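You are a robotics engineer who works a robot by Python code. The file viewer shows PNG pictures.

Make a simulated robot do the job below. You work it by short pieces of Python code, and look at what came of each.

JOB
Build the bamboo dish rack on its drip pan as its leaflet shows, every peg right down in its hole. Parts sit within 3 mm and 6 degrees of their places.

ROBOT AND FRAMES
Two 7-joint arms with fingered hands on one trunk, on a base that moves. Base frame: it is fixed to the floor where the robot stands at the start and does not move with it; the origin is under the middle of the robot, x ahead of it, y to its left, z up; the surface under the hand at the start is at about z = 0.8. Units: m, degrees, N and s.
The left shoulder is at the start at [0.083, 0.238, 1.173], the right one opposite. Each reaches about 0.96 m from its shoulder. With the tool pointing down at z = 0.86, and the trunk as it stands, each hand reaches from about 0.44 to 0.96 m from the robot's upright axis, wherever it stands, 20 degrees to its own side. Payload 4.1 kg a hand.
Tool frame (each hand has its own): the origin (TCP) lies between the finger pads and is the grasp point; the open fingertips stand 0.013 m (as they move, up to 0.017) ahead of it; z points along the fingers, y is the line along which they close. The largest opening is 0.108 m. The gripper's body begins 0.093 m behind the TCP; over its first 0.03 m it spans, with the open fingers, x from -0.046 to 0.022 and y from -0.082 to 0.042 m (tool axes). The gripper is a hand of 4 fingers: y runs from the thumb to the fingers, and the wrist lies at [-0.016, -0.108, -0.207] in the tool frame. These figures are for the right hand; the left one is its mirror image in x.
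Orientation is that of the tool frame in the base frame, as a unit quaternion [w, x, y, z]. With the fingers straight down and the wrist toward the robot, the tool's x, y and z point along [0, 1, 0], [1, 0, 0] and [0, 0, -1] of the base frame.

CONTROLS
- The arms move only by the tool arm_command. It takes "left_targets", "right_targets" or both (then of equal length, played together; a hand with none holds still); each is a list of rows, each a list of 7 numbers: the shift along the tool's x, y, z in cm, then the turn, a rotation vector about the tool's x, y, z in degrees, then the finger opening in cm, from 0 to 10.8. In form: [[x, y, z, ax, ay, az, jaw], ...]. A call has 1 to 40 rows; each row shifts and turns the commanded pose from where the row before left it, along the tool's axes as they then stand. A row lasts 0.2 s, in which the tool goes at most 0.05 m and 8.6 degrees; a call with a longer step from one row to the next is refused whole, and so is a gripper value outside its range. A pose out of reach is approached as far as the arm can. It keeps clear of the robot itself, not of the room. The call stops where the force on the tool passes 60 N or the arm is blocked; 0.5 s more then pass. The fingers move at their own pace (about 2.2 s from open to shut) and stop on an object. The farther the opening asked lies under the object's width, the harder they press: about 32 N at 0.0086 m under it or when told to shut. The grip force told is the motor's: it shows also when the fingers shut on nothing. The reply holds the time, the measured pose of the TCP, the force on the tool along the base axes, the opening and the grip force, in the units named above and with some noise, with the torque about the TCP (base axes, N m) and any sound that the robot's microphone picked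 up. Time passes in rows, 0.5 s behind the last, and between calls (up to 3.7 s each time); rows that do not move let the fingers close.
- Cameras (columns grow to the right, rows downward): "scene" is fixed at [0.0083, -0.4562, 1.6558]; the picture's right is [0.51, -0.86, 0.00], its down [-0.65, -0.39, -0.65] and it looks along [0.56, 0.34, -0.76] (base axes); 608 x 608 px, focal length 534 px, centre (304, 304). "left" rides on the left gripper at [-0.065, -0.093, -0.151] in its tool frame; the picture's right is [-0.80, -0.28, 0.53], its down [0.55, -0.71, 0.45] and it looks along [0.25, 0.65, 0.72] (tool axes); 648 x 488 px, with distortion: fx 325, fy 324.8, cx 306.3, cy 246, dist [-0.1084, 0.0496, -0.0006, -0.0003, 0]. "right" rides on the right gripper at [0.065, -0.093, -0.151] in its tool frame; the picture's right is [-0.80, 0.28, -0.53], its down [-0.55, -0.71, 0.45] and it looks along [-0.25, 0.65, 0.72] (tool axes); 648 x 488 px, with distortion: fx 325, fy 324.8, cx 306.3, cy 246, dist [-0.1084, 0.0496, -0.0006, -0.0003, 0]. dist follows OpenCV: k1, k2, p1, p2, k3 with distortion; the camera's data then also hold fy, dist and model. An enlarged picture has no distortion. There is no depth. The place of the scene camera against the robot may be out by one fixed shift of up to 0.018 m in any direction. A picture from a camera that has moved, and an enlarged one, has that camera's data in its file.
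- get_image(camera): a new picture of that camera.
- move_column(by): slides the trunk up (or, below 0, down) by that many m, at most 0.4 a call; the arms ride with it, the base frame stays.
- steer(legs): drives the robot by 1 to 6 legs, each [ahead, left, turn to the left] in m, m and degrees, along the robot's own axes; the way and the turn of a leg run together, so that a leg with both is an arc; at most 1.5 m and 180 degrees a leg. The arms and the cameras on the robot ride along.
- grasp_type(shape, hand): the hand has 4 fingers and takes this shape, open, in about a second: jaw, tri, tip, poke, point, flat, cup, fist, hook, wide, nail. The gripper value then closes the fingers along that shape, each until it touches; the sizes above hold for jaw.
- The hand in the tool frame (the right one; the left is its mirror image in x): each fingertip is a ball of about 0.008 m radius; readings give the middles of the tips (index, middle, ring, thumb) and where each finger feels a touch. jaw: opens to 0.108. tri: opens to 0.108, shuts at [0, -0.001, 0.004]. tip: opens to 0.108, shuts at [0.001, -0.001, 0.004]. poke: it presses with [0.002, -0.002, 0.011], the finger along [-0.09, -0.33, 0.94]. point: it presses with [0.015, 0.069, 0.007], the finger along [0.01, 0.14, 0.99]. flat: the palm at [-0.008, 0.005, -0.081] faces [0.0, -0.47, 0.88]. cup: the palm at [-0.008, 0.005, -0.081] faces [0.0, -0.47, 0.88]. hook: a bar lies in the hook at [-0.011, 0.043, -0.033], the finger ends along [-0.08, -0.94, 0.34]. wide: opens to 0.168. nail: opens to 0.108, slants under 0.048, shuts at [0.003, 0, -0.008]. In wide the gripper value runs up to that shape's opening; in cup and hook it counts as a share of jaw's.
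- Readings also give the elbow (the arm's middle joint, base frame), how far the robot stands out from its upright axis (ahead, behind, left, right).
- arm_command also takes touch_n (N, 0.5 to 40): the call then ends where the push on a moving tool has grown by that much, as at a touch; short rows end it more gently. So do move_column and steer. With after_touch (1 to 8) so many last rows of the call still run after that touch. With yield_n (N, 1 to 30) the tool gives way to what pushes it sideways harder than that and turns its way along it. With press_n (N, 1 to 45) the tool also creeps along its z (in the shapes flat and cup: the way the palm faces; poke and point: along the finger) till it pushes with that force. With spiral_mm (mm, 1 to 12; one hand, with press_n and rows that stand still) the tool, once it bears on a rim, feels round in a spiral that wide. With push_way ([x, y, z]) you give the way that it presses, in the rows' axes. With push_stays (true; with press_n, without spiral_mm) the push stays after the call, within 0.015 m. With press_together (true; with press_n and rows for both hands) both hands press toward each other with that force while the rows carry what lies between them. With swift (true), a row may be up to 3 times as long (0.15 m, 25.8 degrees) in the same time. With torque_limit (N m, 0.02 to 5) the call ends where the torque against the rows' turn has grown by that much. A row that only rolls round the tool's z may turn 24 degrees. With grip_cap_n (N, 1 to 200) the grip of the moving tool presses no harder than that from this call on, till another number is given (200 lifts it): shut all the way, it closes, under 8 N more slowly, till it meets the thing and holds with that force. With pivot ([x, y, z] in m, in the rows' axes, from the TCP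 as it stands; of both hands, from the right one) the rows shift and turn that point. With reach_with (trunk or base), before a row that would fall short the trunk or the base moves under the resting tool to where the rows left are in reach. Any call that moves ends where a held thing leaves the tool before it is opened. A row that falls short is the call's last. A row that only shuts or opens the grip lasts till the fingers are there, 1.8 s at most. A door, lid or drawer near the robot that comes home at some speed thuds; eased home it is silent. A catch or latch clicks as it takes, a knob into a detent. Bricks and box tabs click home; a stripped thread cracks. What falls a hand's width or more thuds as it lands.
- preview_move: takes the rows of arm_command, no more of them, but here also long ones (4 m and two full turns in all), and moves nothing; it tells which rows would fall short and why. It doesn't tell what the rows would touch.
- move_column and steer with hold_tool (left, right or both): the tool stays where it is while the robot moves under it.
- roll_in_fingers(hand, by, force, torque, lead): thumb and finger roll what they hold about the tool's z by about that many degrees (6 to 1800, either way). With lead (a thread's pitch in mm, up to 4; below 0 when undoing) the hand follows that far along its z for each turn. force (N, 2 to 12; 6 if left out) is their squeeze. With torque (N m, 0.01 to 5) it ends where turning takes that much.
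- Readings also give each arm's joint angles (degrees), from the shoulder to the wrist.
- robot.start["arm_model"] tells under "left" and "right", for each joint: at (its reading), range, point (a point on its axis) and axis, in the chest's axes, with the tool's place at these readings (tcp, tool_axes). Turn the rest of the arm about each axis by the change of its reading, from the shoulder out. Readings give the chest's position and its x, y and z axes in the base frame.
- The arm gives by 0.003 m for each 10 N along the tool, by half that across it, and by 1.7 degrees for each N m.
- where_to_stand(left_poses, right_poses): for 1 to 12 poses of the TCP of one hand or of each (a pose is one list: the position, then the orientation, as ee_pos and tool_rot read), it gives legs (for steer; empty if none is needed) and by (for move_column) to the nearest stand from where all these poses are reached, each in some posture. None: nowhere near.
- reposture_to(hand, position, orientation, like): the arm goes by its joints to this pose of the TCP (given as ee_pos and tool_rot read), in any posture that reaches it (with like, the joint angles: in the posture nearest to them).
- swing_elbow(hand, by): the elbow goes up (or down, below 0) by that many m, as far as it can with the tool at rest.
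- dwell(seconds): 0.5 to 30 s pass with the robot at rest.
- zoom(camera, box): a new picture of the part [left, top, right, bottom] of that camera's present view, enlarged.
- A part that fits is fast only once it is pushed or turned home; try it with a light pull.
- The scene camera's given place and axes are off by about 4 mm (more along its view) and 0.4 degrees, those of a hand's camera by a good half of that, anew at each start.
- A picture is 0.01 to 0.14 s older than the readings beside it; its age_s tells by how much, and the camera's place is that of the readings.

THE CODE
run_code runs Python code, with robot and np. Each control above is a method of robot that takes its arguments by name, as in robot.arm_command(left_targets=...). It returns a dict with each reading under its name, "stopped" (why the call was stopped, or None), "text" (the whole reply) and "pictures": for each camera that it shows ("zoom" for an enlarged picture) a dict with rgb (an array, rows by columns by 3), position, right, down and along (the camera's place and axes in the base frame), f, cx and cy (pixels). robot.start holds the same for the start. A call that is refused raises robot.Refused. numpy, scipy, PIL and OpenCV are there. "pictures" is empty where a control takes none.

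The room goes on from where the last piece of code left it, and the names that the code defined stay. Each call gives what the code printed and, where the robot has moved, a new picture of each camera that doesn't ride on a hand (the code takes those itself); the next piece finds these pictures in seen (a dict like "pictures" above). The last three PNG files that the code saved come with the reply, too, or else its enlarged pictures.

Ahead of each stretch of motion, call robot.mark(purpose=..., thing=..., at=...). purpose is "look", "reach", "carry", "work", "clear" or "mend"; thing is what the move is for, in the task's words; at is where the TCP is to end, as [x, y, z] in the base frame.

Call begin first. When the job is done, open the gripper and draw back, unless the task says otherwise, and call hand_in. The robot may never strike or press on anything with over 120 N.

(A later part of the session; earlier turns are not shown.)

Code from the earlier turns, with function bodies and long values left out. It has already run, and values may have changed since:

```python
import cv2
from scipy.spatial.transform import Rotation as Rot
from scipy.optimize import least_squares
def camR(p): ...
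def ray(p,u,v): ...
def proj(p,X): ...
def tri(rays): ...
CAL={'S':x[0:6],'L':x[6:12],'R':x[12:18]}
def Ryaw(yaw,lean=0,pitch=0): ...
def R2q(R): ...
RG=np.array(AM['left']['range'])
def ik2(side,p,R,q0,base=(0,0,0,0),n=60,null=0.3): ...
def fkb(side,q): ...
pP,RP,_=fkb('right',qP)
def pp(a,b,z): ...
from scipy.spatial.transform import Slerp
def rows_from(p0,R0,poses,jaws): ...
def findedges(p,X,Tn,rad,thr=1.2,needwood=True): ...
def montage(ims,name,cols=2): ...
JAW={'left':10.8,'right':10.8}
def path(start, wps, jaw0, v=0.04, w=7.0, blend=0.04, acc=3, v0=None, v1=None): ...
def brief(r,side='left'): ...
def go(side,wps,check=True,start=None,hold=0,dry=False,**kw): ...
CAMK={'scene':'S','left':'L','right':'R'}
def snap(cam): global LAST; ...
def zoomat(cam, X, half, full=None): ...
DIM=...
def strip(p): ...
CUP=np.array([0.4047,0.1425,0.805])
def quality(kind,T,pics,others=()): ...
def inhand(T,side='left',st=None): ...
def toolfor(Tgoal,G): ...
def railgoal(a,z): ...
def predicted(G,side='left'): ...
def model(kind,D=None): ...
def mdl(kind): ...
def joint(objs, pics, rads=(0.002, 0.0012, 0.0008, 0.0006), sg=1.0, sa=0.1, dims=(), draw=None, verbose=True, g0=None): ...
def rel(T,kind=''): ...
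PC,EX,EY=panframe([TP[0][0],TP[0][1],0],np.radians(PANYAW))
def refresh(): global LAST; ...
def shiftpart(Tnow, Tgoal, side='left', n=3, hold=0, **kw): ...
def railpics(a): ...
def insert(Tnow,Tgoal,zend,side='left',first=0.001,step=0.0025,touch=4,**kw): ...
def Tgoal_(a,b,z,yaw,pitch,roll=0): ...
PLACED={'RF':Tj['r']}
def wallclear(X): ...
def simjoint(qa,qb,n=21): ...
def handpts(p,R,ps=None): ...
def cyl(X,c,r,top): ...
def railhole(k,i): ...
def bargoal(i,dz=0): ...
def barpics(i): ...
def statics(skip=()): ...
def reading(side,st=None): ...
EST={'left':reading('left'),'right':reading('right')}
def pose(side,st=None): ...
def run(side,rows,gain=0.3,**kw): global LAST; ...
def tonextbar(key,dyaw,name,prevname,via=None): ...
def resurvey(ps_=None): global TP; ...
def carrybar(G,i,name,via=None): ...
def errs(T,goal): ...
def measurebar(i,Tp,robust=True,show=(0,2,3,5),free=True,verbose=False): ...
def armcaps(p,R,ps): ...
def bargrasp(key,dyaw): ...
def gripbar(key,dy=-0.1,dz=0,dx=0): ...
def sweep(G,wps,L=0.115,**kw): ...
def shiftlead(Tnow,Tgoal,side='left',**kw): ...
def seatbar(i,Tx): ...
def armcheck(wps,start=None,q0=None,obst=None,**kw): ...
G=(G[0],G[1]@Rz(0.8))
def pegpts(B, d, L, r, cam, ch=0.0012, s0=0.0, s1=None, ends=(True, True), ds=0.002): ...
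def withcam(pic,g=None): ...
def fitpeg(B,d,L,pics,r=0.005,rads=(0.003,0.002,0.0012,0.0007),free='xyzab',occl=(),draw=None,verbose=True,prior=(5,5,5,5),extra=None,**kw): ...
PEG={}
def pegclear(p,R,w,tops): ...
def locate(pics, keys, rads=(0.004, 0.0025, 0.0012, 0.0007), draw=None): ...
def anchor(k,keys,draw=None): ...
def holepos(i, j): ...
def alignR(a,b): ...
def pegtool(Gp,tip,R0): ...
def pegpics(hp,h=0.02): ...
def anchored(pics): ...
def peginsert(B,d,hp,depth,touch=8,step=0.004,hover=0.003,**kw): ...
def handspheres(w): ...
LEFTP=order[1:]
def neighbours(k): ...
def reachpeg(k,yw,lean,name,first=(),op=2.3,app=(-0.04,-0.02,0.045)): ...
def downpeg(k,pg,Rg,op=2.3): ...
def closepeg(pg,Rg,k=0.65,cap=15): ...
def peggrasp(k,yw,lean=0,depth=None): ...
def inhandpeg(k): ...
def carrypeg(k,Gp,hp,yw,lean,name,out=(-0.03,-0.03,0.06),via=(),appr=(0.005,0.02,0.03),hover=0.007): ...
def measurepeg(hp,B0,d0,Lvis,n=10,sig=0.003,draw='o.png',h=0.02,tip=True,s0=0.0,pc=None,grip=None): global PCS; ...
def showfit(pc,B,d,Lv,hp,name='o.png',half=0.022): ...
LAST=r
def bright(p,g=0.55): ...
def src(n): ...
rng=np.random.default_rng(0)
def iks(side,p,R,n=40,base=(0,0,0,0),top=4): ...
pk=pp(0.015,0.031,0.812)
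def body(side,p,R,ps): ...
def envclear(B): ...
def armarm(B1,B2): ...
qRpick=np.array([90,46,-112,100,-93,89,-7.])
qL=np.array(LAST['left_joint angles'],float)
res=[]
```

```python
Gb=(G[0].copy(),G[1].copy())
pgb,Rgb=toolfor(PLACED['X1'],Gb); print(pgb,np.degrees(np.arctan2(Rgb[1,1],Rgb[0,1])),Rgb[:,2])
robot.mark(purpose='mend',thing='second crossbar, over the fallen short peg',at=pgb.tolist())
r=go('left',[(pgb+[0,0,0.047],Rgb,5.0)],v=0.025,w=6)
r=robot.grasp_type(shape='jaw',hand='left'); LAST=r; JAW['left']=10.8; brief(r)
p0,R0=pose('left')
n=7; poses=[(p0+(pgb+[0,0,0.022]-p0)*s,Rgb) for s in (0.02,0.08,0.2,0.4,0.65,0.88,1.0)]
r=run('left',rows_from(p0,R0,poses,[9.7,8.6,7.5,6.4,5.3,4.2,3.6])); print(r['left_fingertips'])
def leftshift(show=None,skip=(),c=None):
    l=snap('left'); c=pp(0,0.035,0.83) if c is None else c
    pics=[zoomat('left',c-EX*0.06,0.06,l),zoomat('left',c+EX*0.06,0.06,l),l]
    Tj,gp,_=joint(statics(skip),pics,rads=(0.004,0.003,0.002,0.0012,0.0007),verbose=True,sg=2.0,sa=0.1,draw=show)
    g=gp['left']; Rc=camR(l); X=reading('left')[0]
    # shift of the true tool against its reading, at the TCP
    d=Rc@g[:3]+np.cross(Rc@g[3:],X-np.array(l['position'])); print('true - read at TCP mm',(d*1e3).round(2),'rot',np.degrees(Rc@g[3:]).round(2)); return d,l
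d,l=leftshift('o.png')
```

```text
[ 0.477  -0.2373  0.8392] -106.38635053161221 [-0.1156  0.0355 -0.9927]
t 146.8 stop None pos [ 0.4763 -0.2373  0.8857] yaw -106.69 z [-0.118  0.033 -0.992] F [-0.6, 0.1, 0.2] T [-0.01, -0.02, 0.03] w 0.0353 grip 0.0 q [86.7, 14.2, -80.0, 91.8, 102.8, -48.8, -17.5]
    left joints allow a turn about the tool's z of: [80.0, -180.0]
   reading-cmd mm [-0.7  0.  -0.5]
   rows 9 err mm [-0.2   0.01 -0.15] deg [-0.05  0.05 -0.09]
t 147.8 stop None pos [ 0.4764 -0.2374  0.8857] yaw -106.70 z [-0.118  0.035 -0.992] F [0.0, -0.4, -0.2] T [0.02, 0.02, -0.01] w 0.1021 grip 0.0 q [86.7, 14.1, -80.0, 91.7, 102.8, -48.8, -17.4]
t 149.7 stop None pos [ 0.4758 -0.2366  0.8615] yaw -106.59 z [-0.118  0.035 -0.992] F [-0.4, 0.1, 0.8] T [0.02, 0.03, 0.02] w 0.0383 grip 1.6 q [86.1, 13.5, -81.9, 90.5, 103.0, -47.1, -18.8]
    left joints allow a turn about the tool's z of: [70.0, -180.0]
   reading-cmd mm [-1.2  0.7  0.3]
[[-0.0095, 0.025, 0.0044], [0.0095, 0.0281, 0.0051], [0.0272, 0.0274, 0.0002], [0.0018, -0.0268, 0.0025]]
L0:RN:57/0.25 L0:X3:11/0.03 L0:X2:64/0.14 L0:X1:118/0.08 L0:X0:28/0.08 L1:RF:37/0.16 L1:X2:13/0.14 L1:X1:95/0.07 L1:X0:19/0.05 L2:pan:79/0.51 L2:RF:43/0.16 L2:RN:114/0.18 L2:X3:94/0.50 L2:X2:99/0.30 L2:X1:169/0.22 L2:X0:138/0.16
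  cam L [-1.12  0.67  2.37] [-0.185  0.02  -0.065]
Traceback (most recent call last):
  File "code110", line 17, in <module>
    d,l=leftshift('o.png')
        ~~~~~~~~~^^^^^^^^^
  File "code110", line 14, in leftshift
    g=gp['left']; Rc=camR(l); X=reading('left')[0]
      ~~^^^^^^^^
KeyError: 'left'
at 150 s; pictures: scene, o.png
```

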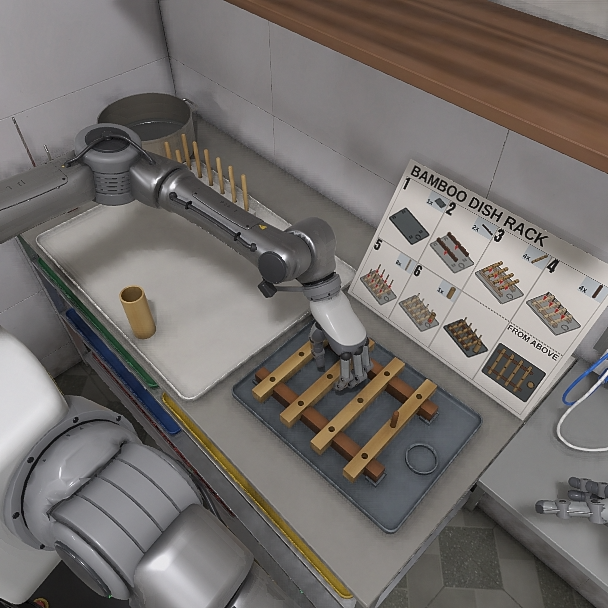

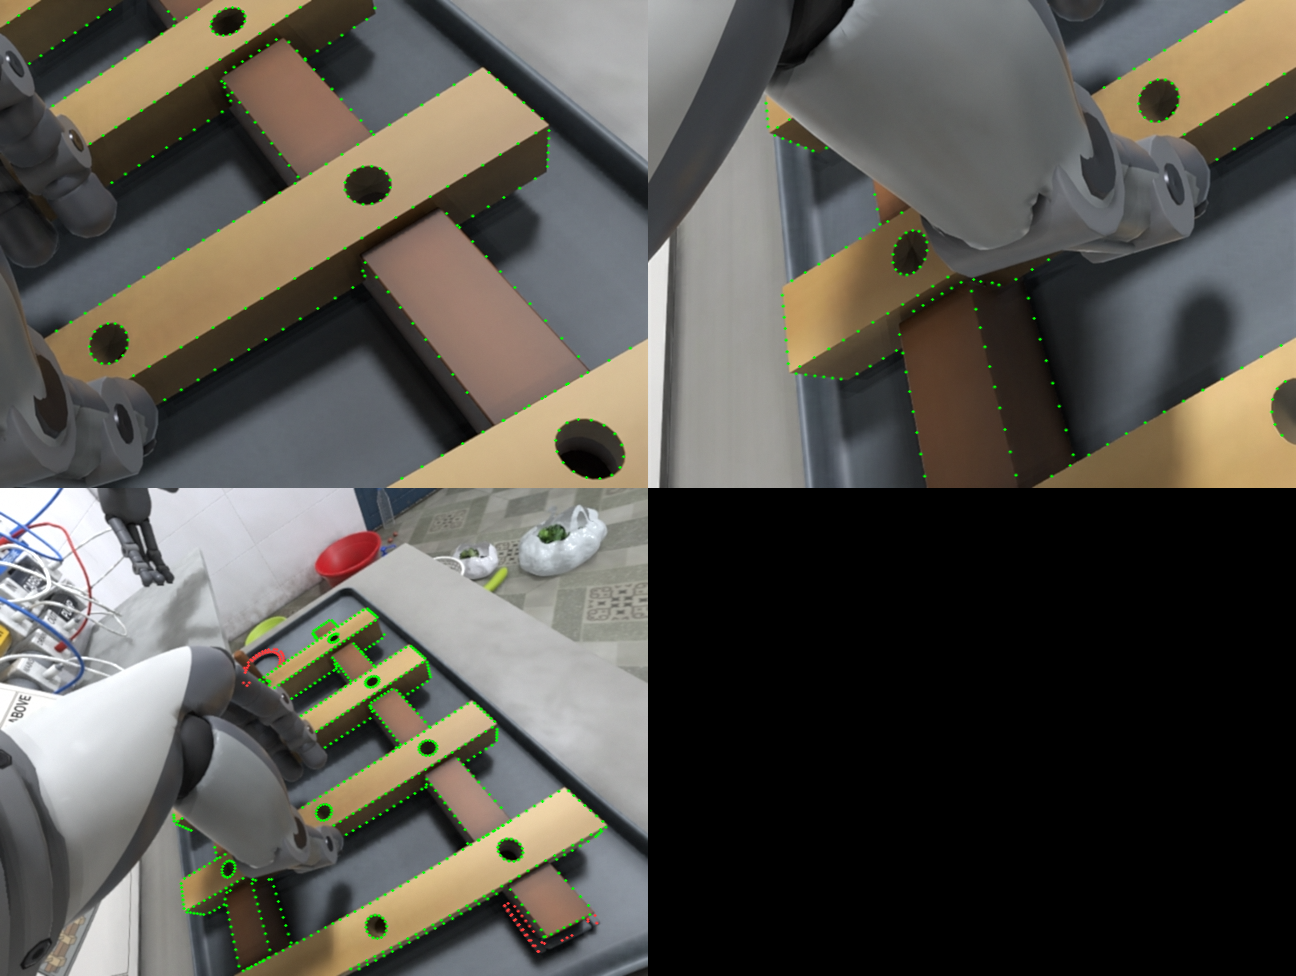

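```python
def camshift(side='left',show=None,skip=(),cs=None,half=0.06,verbose=False,full=True):
    l=snap(side); cs=cs if cs is not None else [pp(-0.06,0.035,0.83),pp(0.06,0.035,0.83)]
    pics=[zoomat(side,c,half,l) for c in cs]+([l] if full else [])
    Tj,gp,_=joint(statics(skip),pics,rads=(0.004,0.003,0.002,0.0012,0.0007),verbose=verbose,sg=2.0,sa=0.1,draw=show)
    g=gp[CAMK[side]]; Rc=camR(l); X=reading(side)[0]
    d=Rc@g[:3]+np.cross(Rc@g[3:],X-np.array(l['position'])); print('true - read at TCP mm',(d*1e3).round(2),'rot',np.degrees(Rc@g[3:]).round(2)); return d,l,g
for i in range(3):
    d,l,g=camshift(); print(l.keys(), l.get('tool',[0])[0], l['position'])
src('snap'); print(CAMK)
```

```text
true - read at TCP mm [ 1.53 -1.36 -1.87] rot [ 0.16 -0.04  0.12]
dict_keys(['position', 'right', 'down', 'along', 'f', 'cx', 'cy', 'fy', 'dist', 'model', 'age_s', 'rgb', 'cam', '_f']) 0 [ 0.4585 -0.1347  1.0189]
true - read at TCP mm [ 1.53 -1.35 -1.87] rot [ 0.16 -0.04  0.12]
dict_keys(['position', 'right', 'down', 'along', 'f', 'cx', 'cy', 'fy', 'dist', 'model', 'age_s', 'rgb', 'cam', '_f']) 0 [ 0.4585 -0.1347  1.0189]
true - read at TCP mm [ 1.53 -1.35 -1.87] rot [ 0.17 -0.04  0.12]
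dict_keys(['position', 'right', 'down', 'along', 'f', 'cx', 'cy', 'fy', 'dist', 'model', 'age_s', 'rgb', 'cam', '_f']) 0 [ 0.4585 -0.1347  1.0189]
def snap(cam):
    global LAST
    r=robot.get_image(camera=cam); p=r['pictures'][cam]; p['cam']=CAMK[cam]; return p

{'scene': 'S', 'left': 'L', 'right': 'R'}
at 150 s; pictures: 603_zoom.png, 605_zoom.png, 606_zoom.png
```

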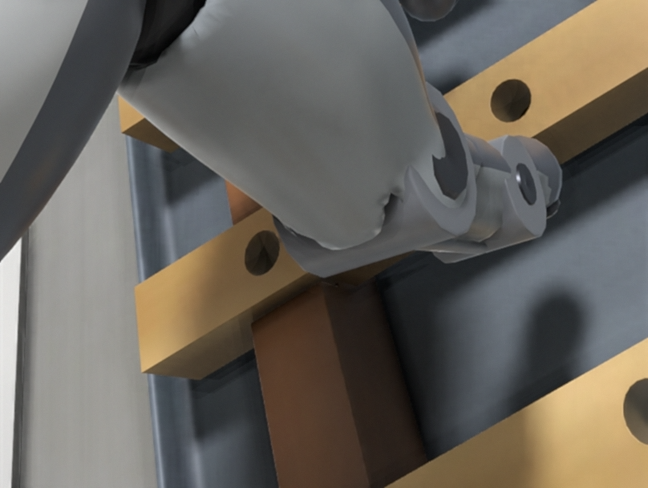

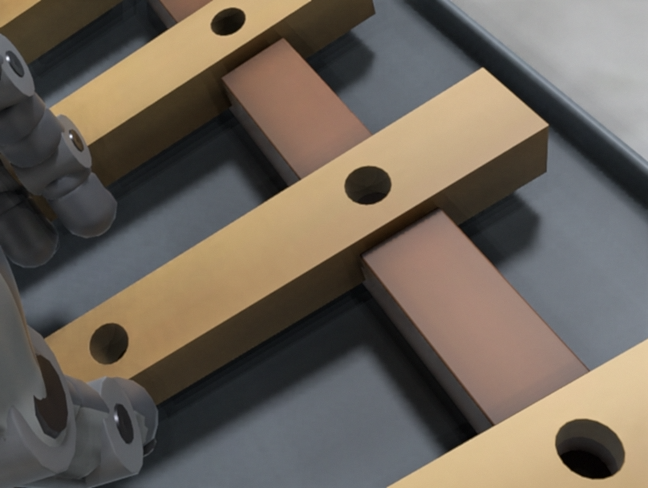

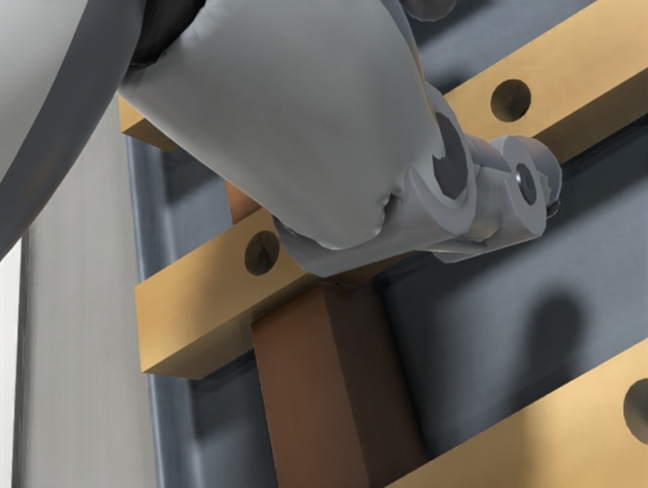

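```python
EST['left']=(reading('left')[0]+d,EST['left'][1])
G12=(np.array([0.006,-0.0014,0.0185]),Rot.from_euler('ZYX',[-2.6,6.9,-0.4],degrees=True).as_matrix()@np.diag([1,-1,-1.]))
pgb,Rgb=toolfor(PLACED['X1'],G12); p0,R0=pose('left'); sl=Slerp([0,1],Rot.from_matrix([R0,Rgb]))
poses=[(p0+(pgb-p0)*np.array([h,h,s]),sl(h).as_matrix()) for h,s in ((0.4,0.15),(0.9,0.45),(1,0.8),(1,1))]
rows=rows_from(p0,R0,poses,[3.6]*4)+[[0,0,0,0,0,0,0]]*4
r=run('left',rows,gain=0.0,grip_cap_n=12); print(r['left_fingertips'])
```

```text
t 153.2 stop None pos [ 0.4764 -0.2346  0.8412] yaw -104.84 z [-0.115  0.027 -0.993] F [-0.4, -1.0, 0.1] T [-0.01, -0.02, -0.06] w 0.0175 grip 11.9 q [84.6, 13.6, -83.7, 91.2, 100.2, -44.5, -16.8]
    left_mean force: [0.02, -1.21, 0.12]
    left_touch: [[-0.0091, 0.0106, 0.0043], [0.0087, 0.009, 0.0039], [0.0265, 0.0082, 0.0009], [0.0017, -0.0114, 0.0026]]
    right_mean force: [-0.3, -0.12, -0.29]
    left joints allow a turn about the tool's z of: [70.0, -180.0]
   reading-cmd mm [-0.9  1.1  2.4]
[[-0.008, 0.0155, 0.0038], [0.0089, 0.015, 0.0038], [0.0283, 0.014, 0.0011], [0.0013, -0.0179, 0.0024]]
at 153 s; pictures: scene
```

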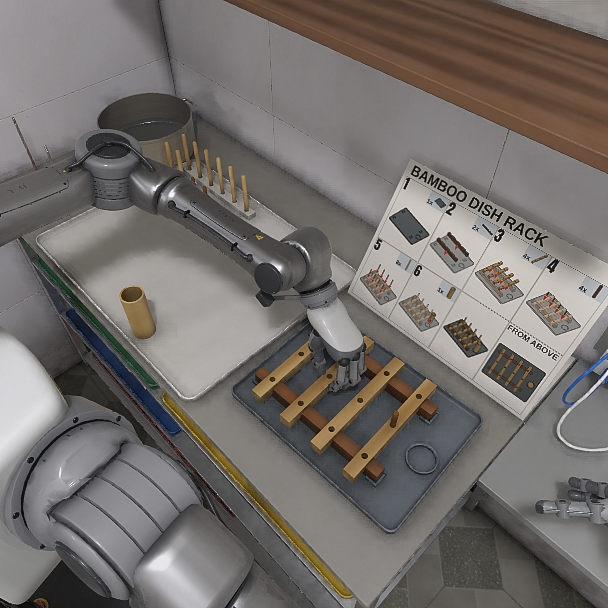

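```python
p0,R0=pose('left'); seatL=(p0+[0,-0.0002,0],R0.copy())
poses=[(p0+[0,-0.0002,z],R0) for z in (0.0008,0.003,0.007,0.012,0.017,0.0215)]
r=run('left',rows_from(p0,R0,poses,[0]*6),gain=0.0,touch_n=4)
X1old=PLACED.pop('X1')
Tx=measurebar(1,bargoal(1,0.0215),robust=False); print('errs',errs(Tx,bargoal(1)).round(2))
```

```text
t 154.9 stop None pos [ 0.4765 -0.235   0.8612] yaw -104.83 z [-0.116  0.025 -0.993] F [-0.2, 0.1, -1.0] T [0.0, 0.01, -0.01] w 0.0177 grip 11.3 q [85.9, 14.5, -82.3, 92.4, 100.8, -45.7, -15.5]
    left_touch: [[-0.0091, 0.0105, 0.004], [0.0091, 0.009, 0.0033], [0.0267, 0.0079, 0.0001], [0.0006, -0.0128, 0.0034]]
    left joints allow a turn about the tool's z of: [80.0, -180.0]
   reading-cmd mm [-0.8  0.9  0.9]
   pan a 0.09 b 0.01 z 814.17 | yaw 0.01 pitch 0.00 roll 0.00
   RF a 75.17 b 0.81 z 806.40 | yaw 90.05 pitch 0.00 roll 0.00
   RN a -74.83 b 0.04 z 806.40 | yaw 90.03 pitch 0.00 roll 0.00
   X3 a 0.72 b -104.27 z 819.70 | yaw 0.24 pitch 0.00 roll 0.00
   X2 a -0.26 b -34.74 z 819.70 | yaw 0.14 pitch 0.00 roll 0.00
   X0 a 0.57 b 105.99 z 819.70 | yaw 0.29 pitch 0.00 roll 0.00
   x a -0.20 b 36.20 z 840.38 | yaw 0.97 pitch -0.73 roll 0.26
   goal a 0.14 b 35.43 z 819.50 | yaw 0.29 pitch 0.00 roll 0.00
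errs [-0.35  0.77 20.88  0.11 -0.77  0.68]
at 155 s; pictures: scene, o.png
```

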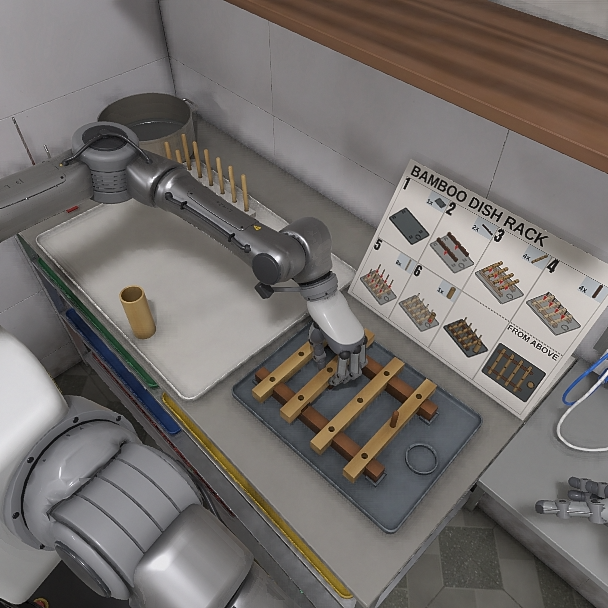

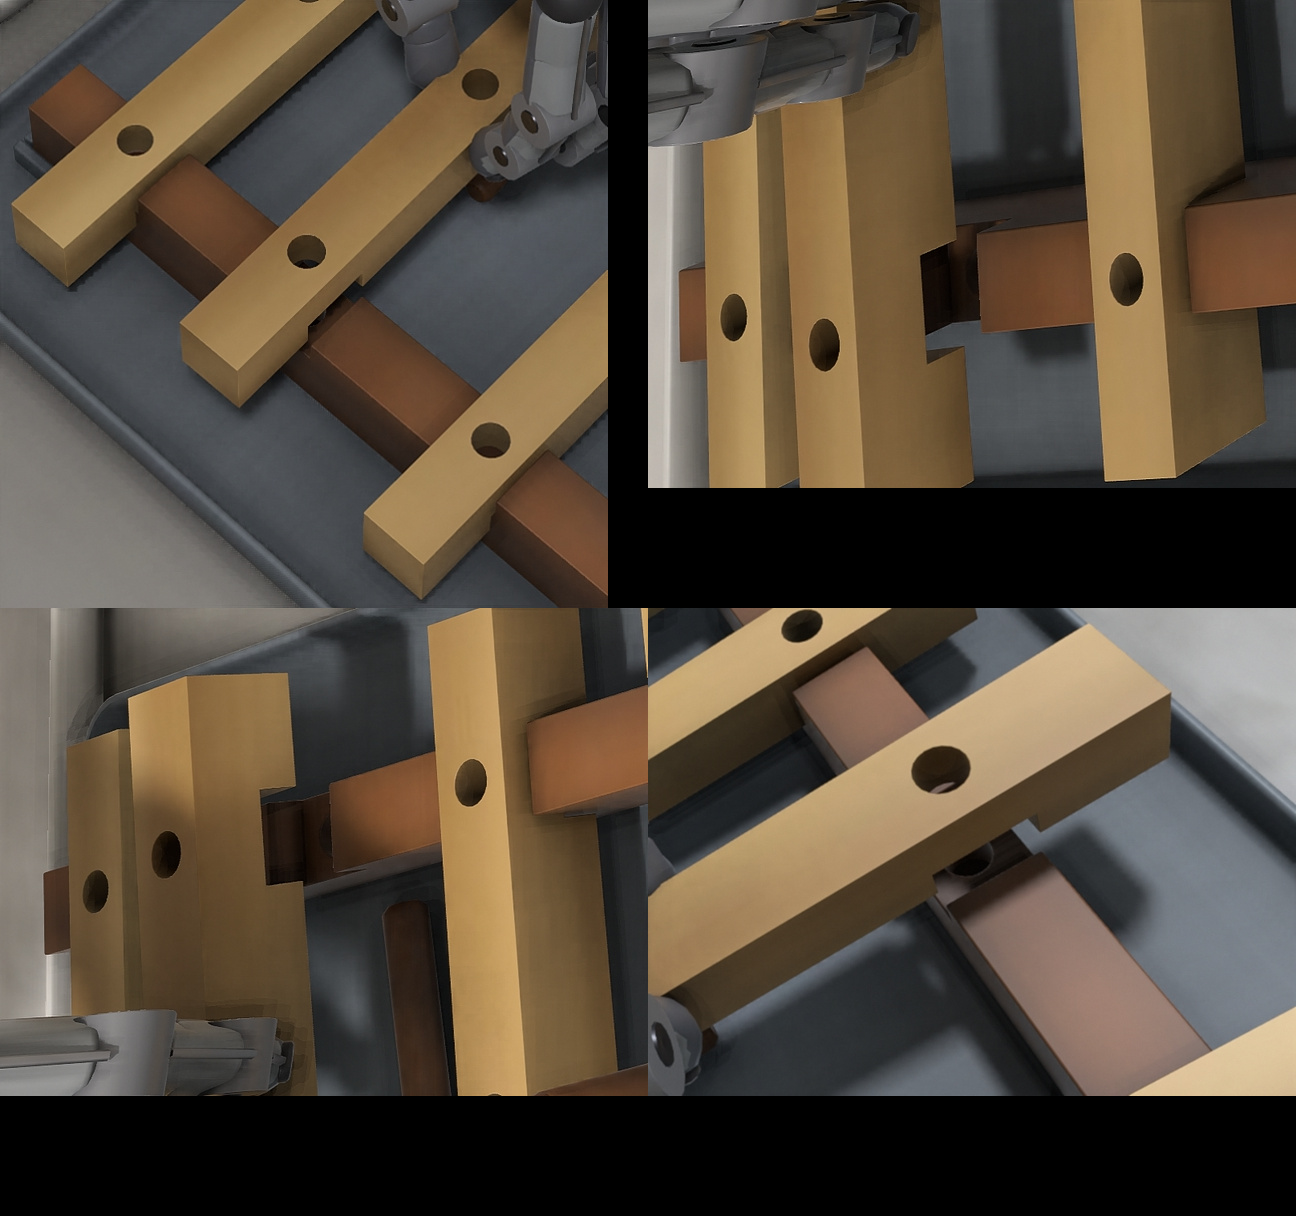

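```python
GX=inhand(Tx); hoverL=pose('left')
p0,R0=pose('left'); pW=np.array([0.565,0.065,0.93])
wps=[(p0+[0,0,0.04],R0,0),(pW,R0,0)]
armcheck(wps,v=0.04,blend=0.03); sweep(GX,wps,v=0.04,blend=0.03)
robot.mark(purpose='mend',thing='second crossbar, held aside to free the fallen short peg',at=pW.tolist())
r=go('left',wps,v=0.04,blend=0.03)
r_=snap('right'); l_=snap('left'); c=pp(0.025,0.031,0.811)
pics=[zoomat('scene',c,0.045),zoomat('right',c,0.05,r_),zoomat('left',c,0.05,l_),l_]
montage(pics,'o.png')
```

```text
12 rows; joint margin 36 end q [ 76.  50. -69. 102. 117. -65. -42.] {'cup': 0.134, 'rod': 0.229, 'pot': 0.329, 'B1': 0.197, 'D1': 0.196, 'F5': 0.284, 'F6': 0.316, 'shelf': 0.137}
12 {'cup': 0.038, 'D1': 0.151, 'D4': 0.283, 'B1': 0.161, 'F6': 0.371, 'rod': 0.476}
t 157.8 stop None pos [0.5631 0.0665 0.9307] yaw -104.74 z [-0.115  0.031 -0.993] F [-0.4, -0.6, -1.1] T [0.0, 0.0, -0.01] w 0.017 grip 12.0 q [78.0, 51.1, -71.6, 103.5, 118.8, -62.8, -42.5]
    left_touch: [[-0.0087, 0.0102, 0.004], [0.0092, 0.0089, 0.0044], [0.0268, 0.0067, -0.0002], [0.0012, -0.0144, 0.0021]]
    left joints allow a turn about the tool's z of: [150.0, -230.0]
   reading-cmd mm [-1.9  1.5  0.7]
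   rows 12 err mm [-0.57  0.45  0.21] deg [-0.02 -0.02  0.06]
at 158 s; pictures: scene, o.png
```

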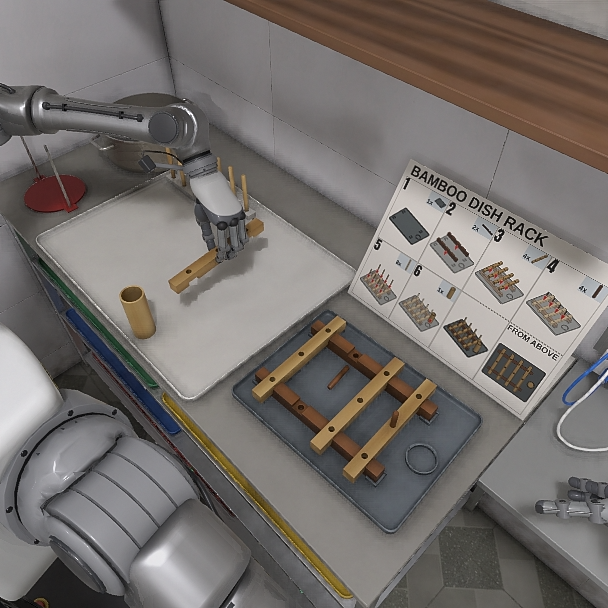

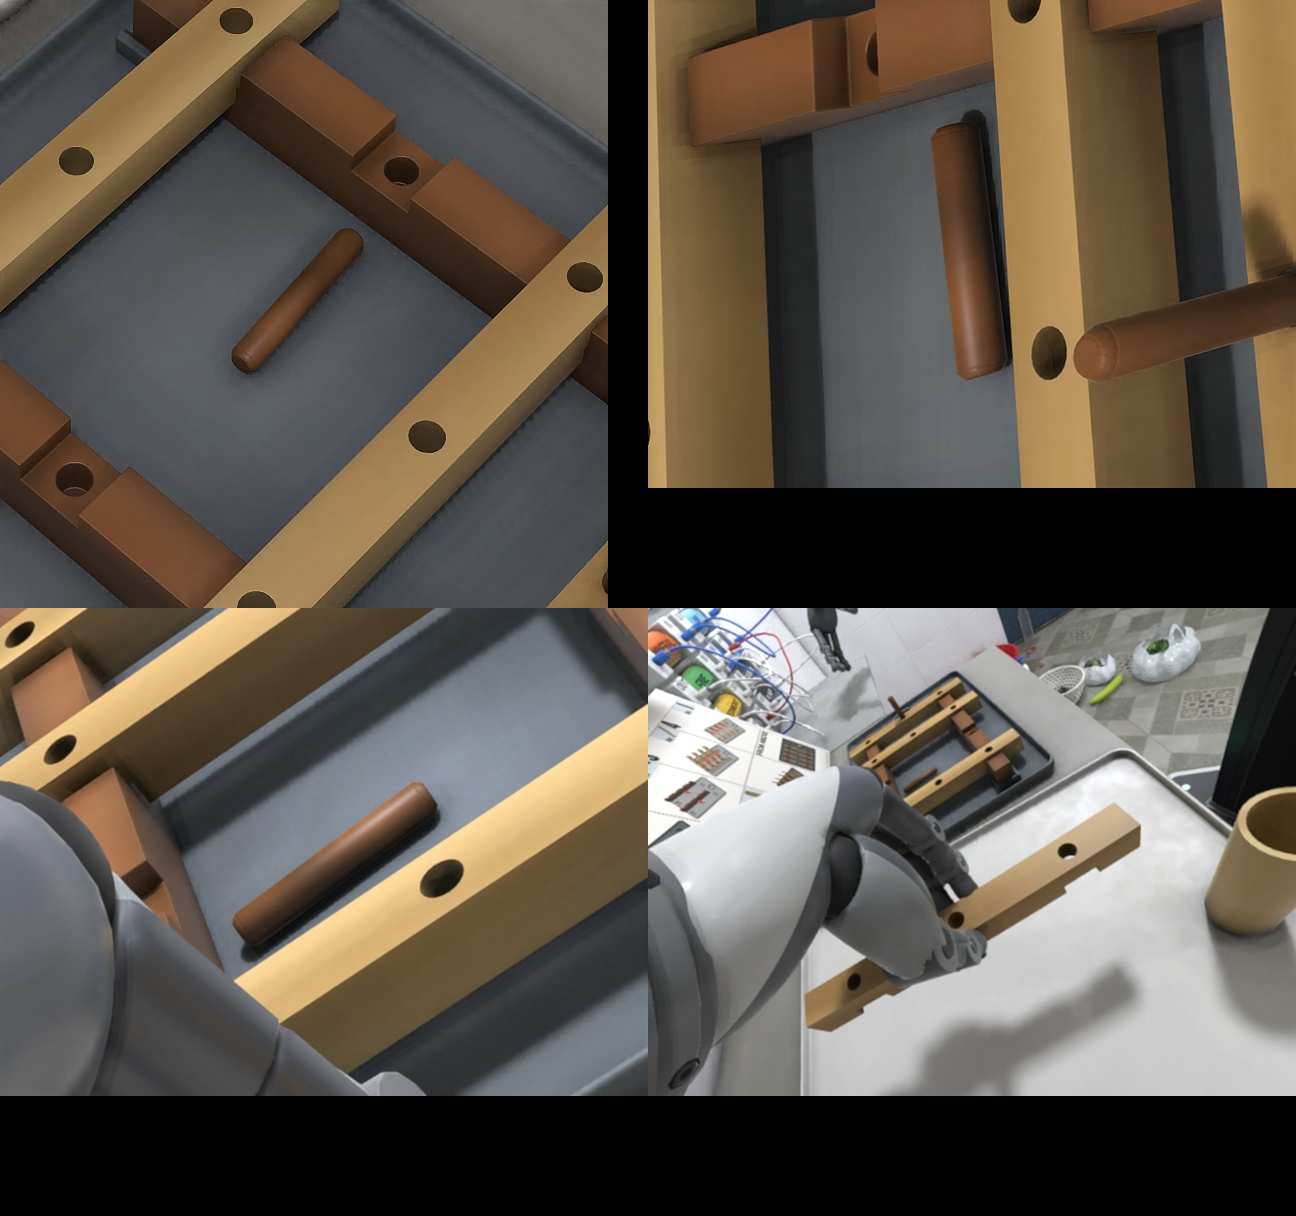

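```python
resurvey()
for k in PLACED: print(k,rel(PLACED[k]))
pa=pics[:3]+[zoomat('right',c,0.13,r_),zoomat('left',pp(-0.02,0.03,0.82),0.11,l_)]
pc=anchored(pa)
n_,e1=tri([ray(pc[0],242,363),ray(pc[1],982-648,372),ray(pc[2],426,797-608)]); f_,e2=tri([ray(pc[0],351,240),ray(pc[1],955-648,130),ray(pc[2],243,931-608)])
ab=lambda X:(np.array([(X-PC)@EX,(X-PC)@EY,X[2]])*1e3).round(1)
print(ab(n_),ab(f_),np.round(e1,4),np.round(e2,4),np.linalg.norm(n_-f_))
def fitline(B,d,L,pcs,r=0.00485,rads=(0.002,0.0012,0.0007),s0=0.002,s1=None,draw=None,zfix=None,vis=None):
    # free-lying peg: fit the two side outlines only
    B=np.array(B,float); d=np.array(d,float)/np.linalg.norm(d); u=np.cross(d,[0.3,0.2,1.0]); u/=np.linalg.norm(u); v=np.cross(d,u); B0=B.copy(); d0=d.copy()
    for rad in rads:
        obs=[]
        for j,q in enumerate(pcs):
            X,Tn=pegpts(B,d,L,r,q['position'],ends=(False,False),s0=s0,s1=s1); e,n,ok,sc,b=findedges(q,X,Tn,rad,thr=1.0)
            if ok.sum()>2: obs.append((j,np.where(ok)[0],e[ok],n[ok],sc[ok]))
        def un(x): d2=d+(x[2]*u+x[3]*v)*1e-2; return B+(x[0]*u+x[1]*v)*1e-3,d2/np.linalg.norm(d2)
        fs=max(0.12,rad*1e3/4)
        def f(x,raw=False):
            B2,d2=un(x); out=[np.sum((np.atleast_2d(proj(pcs[j],pegpts(B2,d2,L,r,pcs[j]['position'],ends=(False,False),s0=s0,s1=s1)[0][i]))-e)*n,1)/sc*1e3 for j,i,e,n,sc in obs]
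            if raw: return out
            o=np.concatenate(out); o=np.sign(o)*fs*np.sqrt(np.log1p((o/fs)**2))/0.25
            return np.r_[o,(B2-B0)*1e3/4,np.degrees(d2-d0)/6]
        s=least_squares(f,np.zeros(4),max_nfev=10); raw=f(s.x,True); B,d=un(s.x)
    print('line',B.round(4),d.round(3),[(o[0],len(x),round(float(np.median(np.abs(x))),2)) for o,x in zip(obs,raw)])
    if draw:
        ims=[np.ascontiguousarray(np.asarray(q['rgb']).astype(np.uint8)).copy() for q in pcs]
        for im,q in zip(ims,pcs):
            for a in proj(q,pegpts(B,d,L,r,q['position'],s0=s0,s1=s1)[0]): cv2.circle(im,(int(round(a[0]*16)),int(round(a[1]*16))),12,(0,255,0),-1,cv2.LINE_AA,4)
        montage(ims,draw)
    return B,d
Bp,dp=fitline(n_,f_-n_,np.linalg.norm(f_-n_),pc,draw='o.png'); print(ab(Bp),ab(Bp+dp*0.059),np.degrees(np.arctan2(dp[1],dp[0])))
```

```text
S0:pan:65/0.07 S0:RN:109/0.09 S0:X3:137/0.03 S0:X2:110/0.02 S1:pan:19/0.07 S1:RN:144/0.07 S1:X2:21/0.03 S1:X0:157/0.03 S2:pan:83/0.07 S2:RF:122/0.09 S2:X3:137/0.02 S2:X2:121/0.03 S3:pan:18/0.09 S3:RF:145/0.10 S3:RN:6/0.05 S3:X2:33/0.02 S3:X0:142/0.02
   pan a 0.07 b -0.03 z 814.17 | yaw 0.01 pitch 0.00 roll 0.00
   RF a 75.16 b 0.72 z 806.40 | yaw 90.06 pitch 0.00 roll 0.00
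   RN a -74.86 b 0.06 z 806.40 | yaw 90.04 pitch 0.00 roll 0.00
   X3 a 0.69 b -104.39 z 819.70 | yaw 0.23 pitch 0.00 roll 0.00
   X2 a -0.23 b -34.81 z 819.70 | yaw 0.16 pitch 0.00 roll 0.00
   X0 a 0.58 b 105.97 z 819.70 | yaw 0.28 pitch 0.00 roll 0.00
0 a 0.06 b 105.39 z 819.50 | yaw 0.25 pitch 0.00 roll 0.00 149.99
1 a 0.12 b 35.39 z 819.50 | yaw 0.25 pitch 0.00 roll 0.00 150.01
2 a 0.18 b -34.61 z 819.50 | yaw 0.25 pitch 0.00 roll 0.00 150.03
3 a 0.23 b -104.61 z 819.50 | yaw 0.25 pitch 0.00 roll 0.00 150.06
RF a 75.16 b 0.72 z 806.40 | yaw 90.06 pitch 0.00 roll 0.00
RN a -74.86 b 0.06 z 806.40 | yaw 90.04 pitch 0.00 roll 0.00
X3 a 0.69 b -104.39 z 819.70 | yaw 0.23 pitch 0.00 roll 0.00
X2 a -0.23 b -34.81 z 819.70 | yaw 0.16 pitch 0.00 roll 0.00
X0 a 0.58 b 105.97 z 819.70 | yaw 0.28 pitch 0.00 roll 0.00
   cams {'L': [-0.1, -0.5, 1.2], 'R': [0.8, 0.7, 0.6]}
[ -3.3  32.4 810.4] [ 54.2  37.1 810.5] [0.0002 0.0004 0.0004] [0.0003 0.0001 0.0003] 0.057742992183948356
line [ 0.4775 -0.2375  0.8105] [ 0.992 -0.128 -0.   ] [(0, 54, 0.08), (1, 50, 0.11), (2, 42, 0.08)]
[ -3.3  32.4 810.5] [ 55.5  37.3 810.5] -7.352209902215708
at 158 s; pictures: o.png
```

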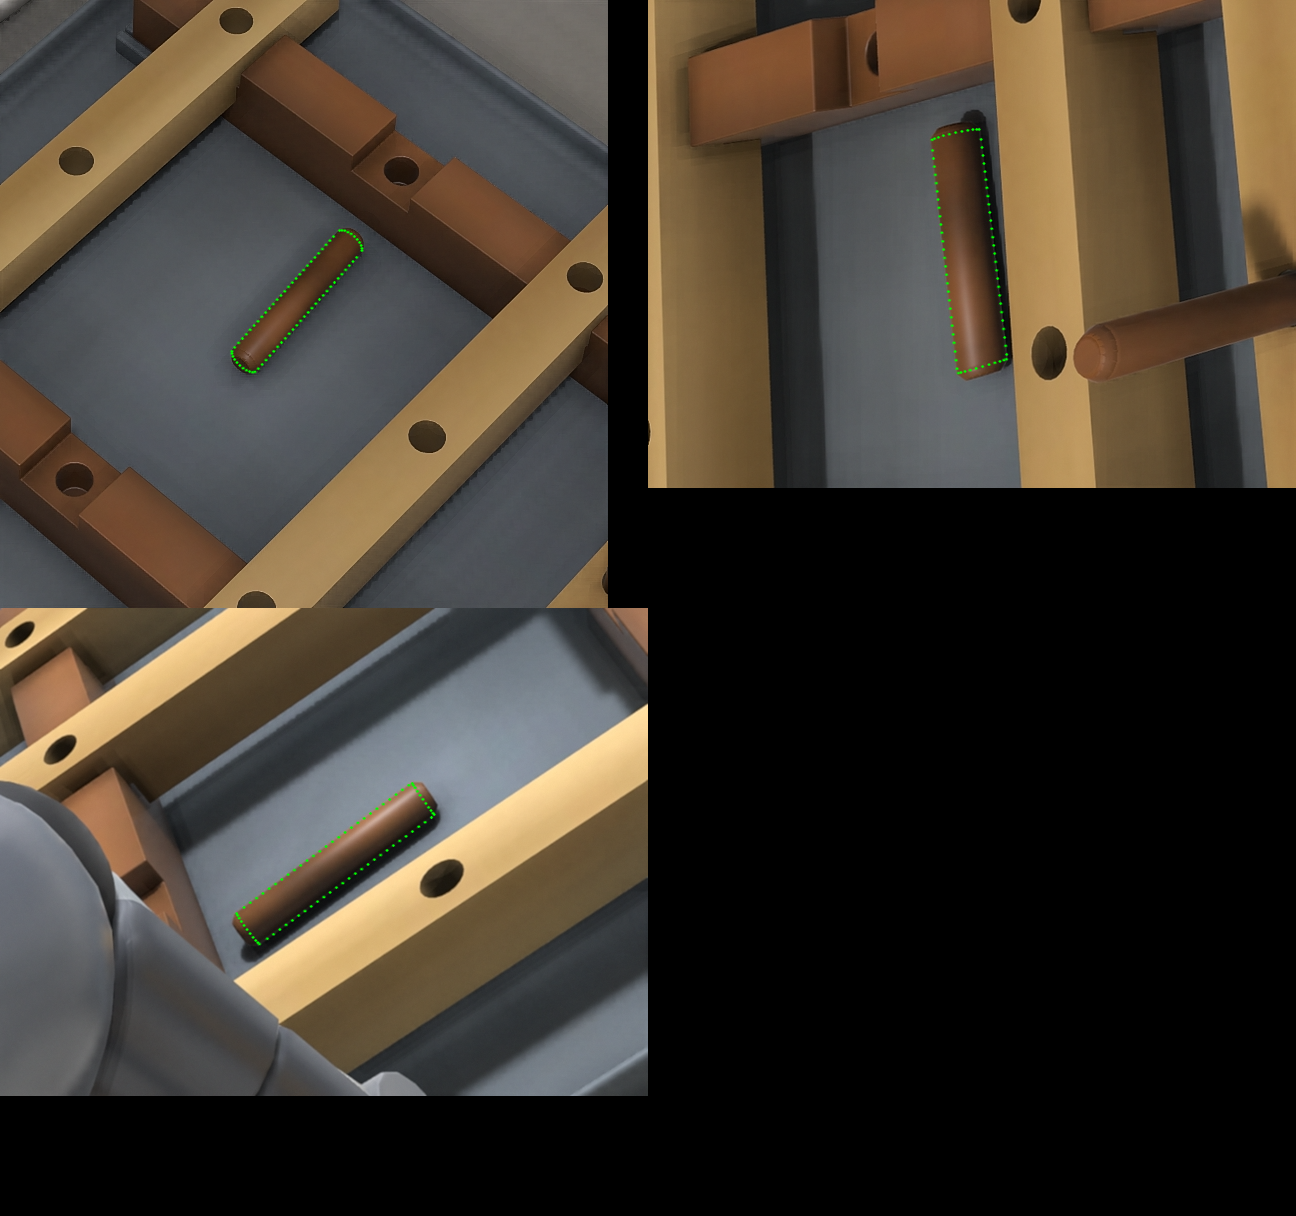

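```python
EST['right']=reading('right'); JAW['right']=10.8
gk=Bp+dp*0.020; Rk=Ryaw(-97.35); FLOOR=0.8058
pk=np.r_[gk[:2],FLOOR+0.004]-Rk@np.array([0.003,0,0])
def armcheck2(side,wps,start=None,q0=None,other=None,**kw):
    poses,_=path(start or pose(side),wps,0,**kw); q_=np.array(LAST[side+'_joint angles'] if q0 is None else q0,float); out={}; mm=99; st=0
    for p,R in poses:
        q1,e,mg,ps=ik2(side,p,R,q_,null=0.03,n=20); st=max(st,np.abs(q1-q_).max()); q_=q1; mm=min(mm,mg if e<0.002 else -1); B=body(side,p,R,ps); ec=envclear(B)
        if other is not None: ec['other']=round(armarm(B,other),3)
        for k,v in ec.items(): out[k]=min(out.get(k,9),v)
    print(side,len(poses),'rows; margin',round(mm),'max step',round(st),'end q',q_.round(),out); return q_
def bodynow(side):
    p,R,ps=fkb(side,LAST[side+'_joint angles']); return body(side,p,R,ps)
pR0,RR0=pose('right'); sl=Slerp([0,1],Rot.from_matrix([RR0,Rk]))
wpsR=[(np.array([0.45,-0.43,0.965]),sl(0.55).as_matrix(),4.5),(pk+[0,-0.005,0.12],Rk,2.2),(pk+[0,0,0.035],Rk,2.0)]
armcheck2('right',wpsR,other=bodynow('left'),v=0.04,w=6.5,blend=0.06)
go('right',wpsR,v=0.04,w=6.5,blend=0.06,dry=True)
```

```text
right 17 rows; margin 12 max step 25 end q [  93.   48. -110.  104.  -93.   91.   -9.] {'shelf': 0.063, 'wall': 0.271, 'cup': 0.226, 'pegs': 0.376, 'low': -0.025, 'leaf': 0.148, 'other': 0.092}
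17 every row is in reach
right fingertips at the last pose, as now bent (base frame): [[0.495, -0.302, 0.841], [0.476, -0.3, 0.84], [0.459, -0.298, 0.844], [0.495, -0.179, 0.842]]
at 158 s; pictures: scene
```

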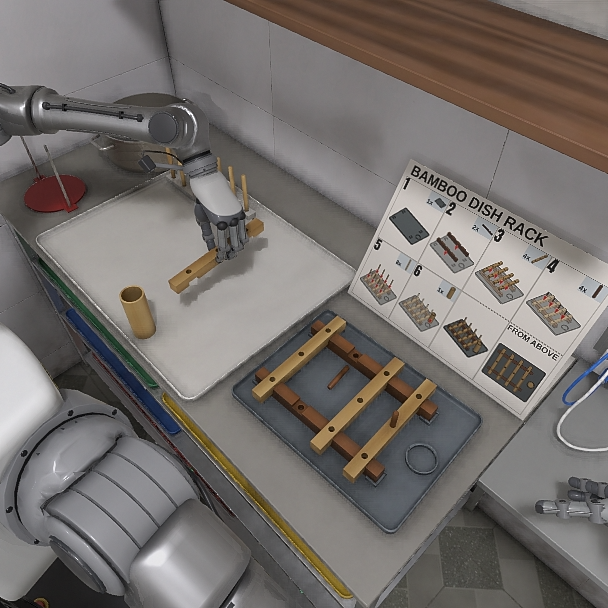

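```python
robot.mark(purpose='mend',thing='fallen short peg on the pan',at=pk.tolist())
r=robot.grasp_type(shape='nail',hand='right'); LAST=r; JAW['right']=10.8
wpsR=[(np.array([0.45,-0.43,0.965]),sl(0.55).as_matrix(),4.5),(pk+[0,-0.005,0.12],Rk,2.1),(pk+[0,0,0.025],Rk,2.0)]
r=go('right',wpsR,v=0.035,w=5.5,blend=0.06); print(r['right_fingertips'], r['left_touch'])
r_=snap('right'); l_=snap('left')
pics=[zoomat('scene',c,0.06),zoomat('right',gk+[0,0,0.01],0.045,r_),zoomat('left',gk+[0,0,0.02],0.05,l_),r_]
montage(pics,'o.png')
```

```text
t 163.9 stop None pos [ 0.4952 -0.2407  0.8341] yaw -97.45 z [ 0.002 -0.004 -1.   ] F [-0.4, 0.7, 0.1] T [0.0, 0.03, 0.0] w 0.0206 grip 0.0 q [83.1, 50.3, -96.8, 105.4, -100.1, 101.5, -9.9]
    left_touch: [[-0.0092, 0.0099, 0.0033], [0.0096, 0.0082, 0.0042], [0.027, 0.0071, -0.0012], [0.0001, -0.013, 0.003]]
    right joints allow a turn about the tool's z of: [200.0, -190.0]
   reading-cmd mm [ 0.9 -1.  -0.7]
   rows 20 err mm [ 0.26 -0.29 -0.21] deg [-0.07 -0.03 -0.03]
[[0.0025, 0.0182, -0.0072], [-0.0098, -0.0039, -0.0509], [-0.0269, -0.0075, -0.0587], [0.0014, -0.0182, -0.0092]] [[-0.0092, 0.0099, 0.0033], [0.0096, 0.0082, 0.0042], [0.027, 0.0071, -0.0012], [0.0001, -0.013, 0.003]]
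at 164 s; pictures: scene, o.png
```

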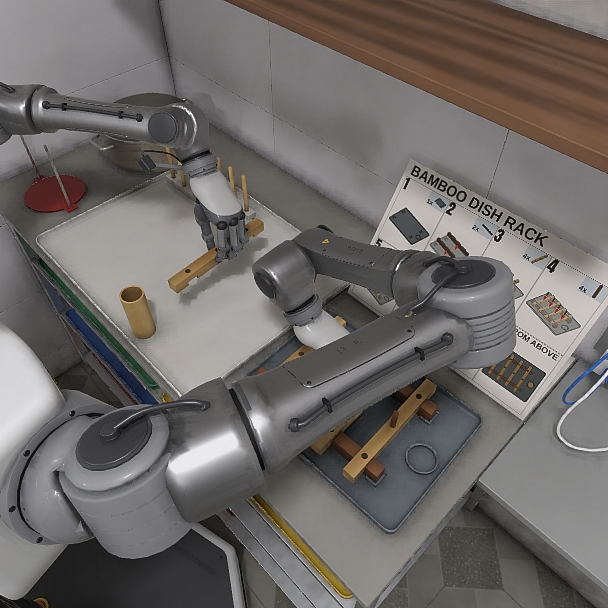

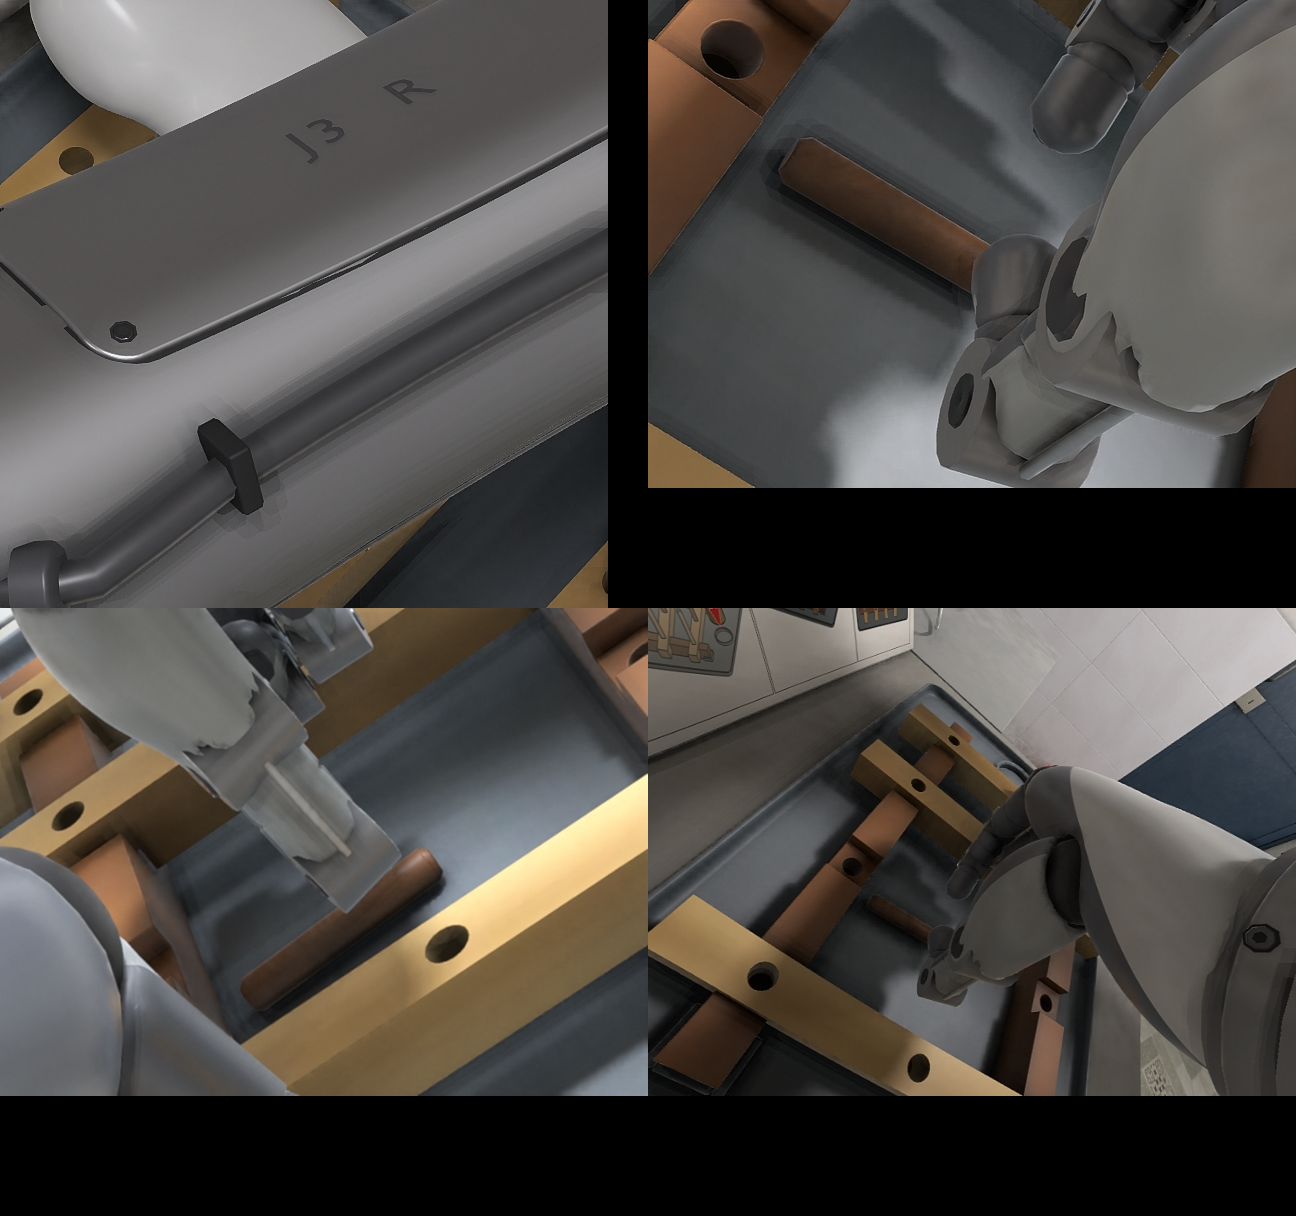

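```python
print({k:(np.round(v[:3]*1e3,2),np.degrees(v[3:]).round(2)) for k,v in CAL.items()})
dR,r_,gR=camshift('right',show='o2.png',cs=[pp(0.07,0.0,0.83),pp(0.03,0.09,0.83)],verbose=True)
dL,l_,gL=camshift('left',cs=[pp(-0.05,0.0,0.83),pp(-0.02,0.09,0.83)],full=False)
pR,RR_=reading('right'); zr=zoomat('right',pR,0.035,r_); zl=zoomat('left',pR+[0,0,0.01],0.04,l_)
ims=[]
for z_,g_ in ((zr,gR),(zl,gL)):
    q=withcam(z_,g_); im=np.ascontiguousarray(bright(z_) if False else np.asarray(z_['rgb']).astype(np.uint8)).copy()
    for t in np.array(LAST['right_fingertips'])[[0,3]]:
        X=pR+dR+RR_@t; a=proj(q,X); cv2.circle(im,(int(a[0]),int(a[1])),int(0.008*q['f']/((X-q['position'])@q['along'])),(255,0,0),1,cv2.LINE_AA)
    for a in proj(q,pegpts(Bp,dp,0.058,0.00485,q['position'])[0]): cv2.circle(im,(int(a[0]),int(a[1])),1,(0,255,0),-1)
    ims.append(im)
montage(ims,'o.png'); print('tcp',ab(pR+dR),'aim',ab(pk))
```

```text
{'S': (array([5.74, 5.38, 2.49]), array([-0.31,  0.11, -0.26])), 'L': (array([-2.18,  2.04, -5.79]), array([0.08, 0.12, 0.01])), 'R': (array([ 2.04, -0.72, -0.01]), array([-0.24,  0.18, -0.26])), '0': (array([0., 0., 0.]), array([0., 0., 0.]))}
R0:pan:20/0.28 R0:RF:125/0.14 R0:X3:68/0.05 R0:X2:88/0.04 R1:pan:13/0.09 R1:RF:86/0.09 R1:RN:38/0.21 R1:X2:9/0.12 R1:X0:106/0.06 R2:pan:63/0.30 R2:RF:155/0.17 R2:RN:98/0.14 R2:X3:93/0.09 R2:X2:99/0.08 R2:X0:116/0.07
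  cam R [-1.14 -0.28  0.73] [ 0.065 -0.045 -0.027]
true - read at TCP mm [ 1.02 -0.63 -1.01] rot [-0.02 -0.03  0.07]
true - read at TCP mm [ 0.66 -0.38 -1.21] rot [ 0.07 -0.04  0.07]
tcp [ 15.8  32.6 833.1] aim [ 13.6  33.8 809.8]
at 164 s; pictures: o2.png, o.png
```

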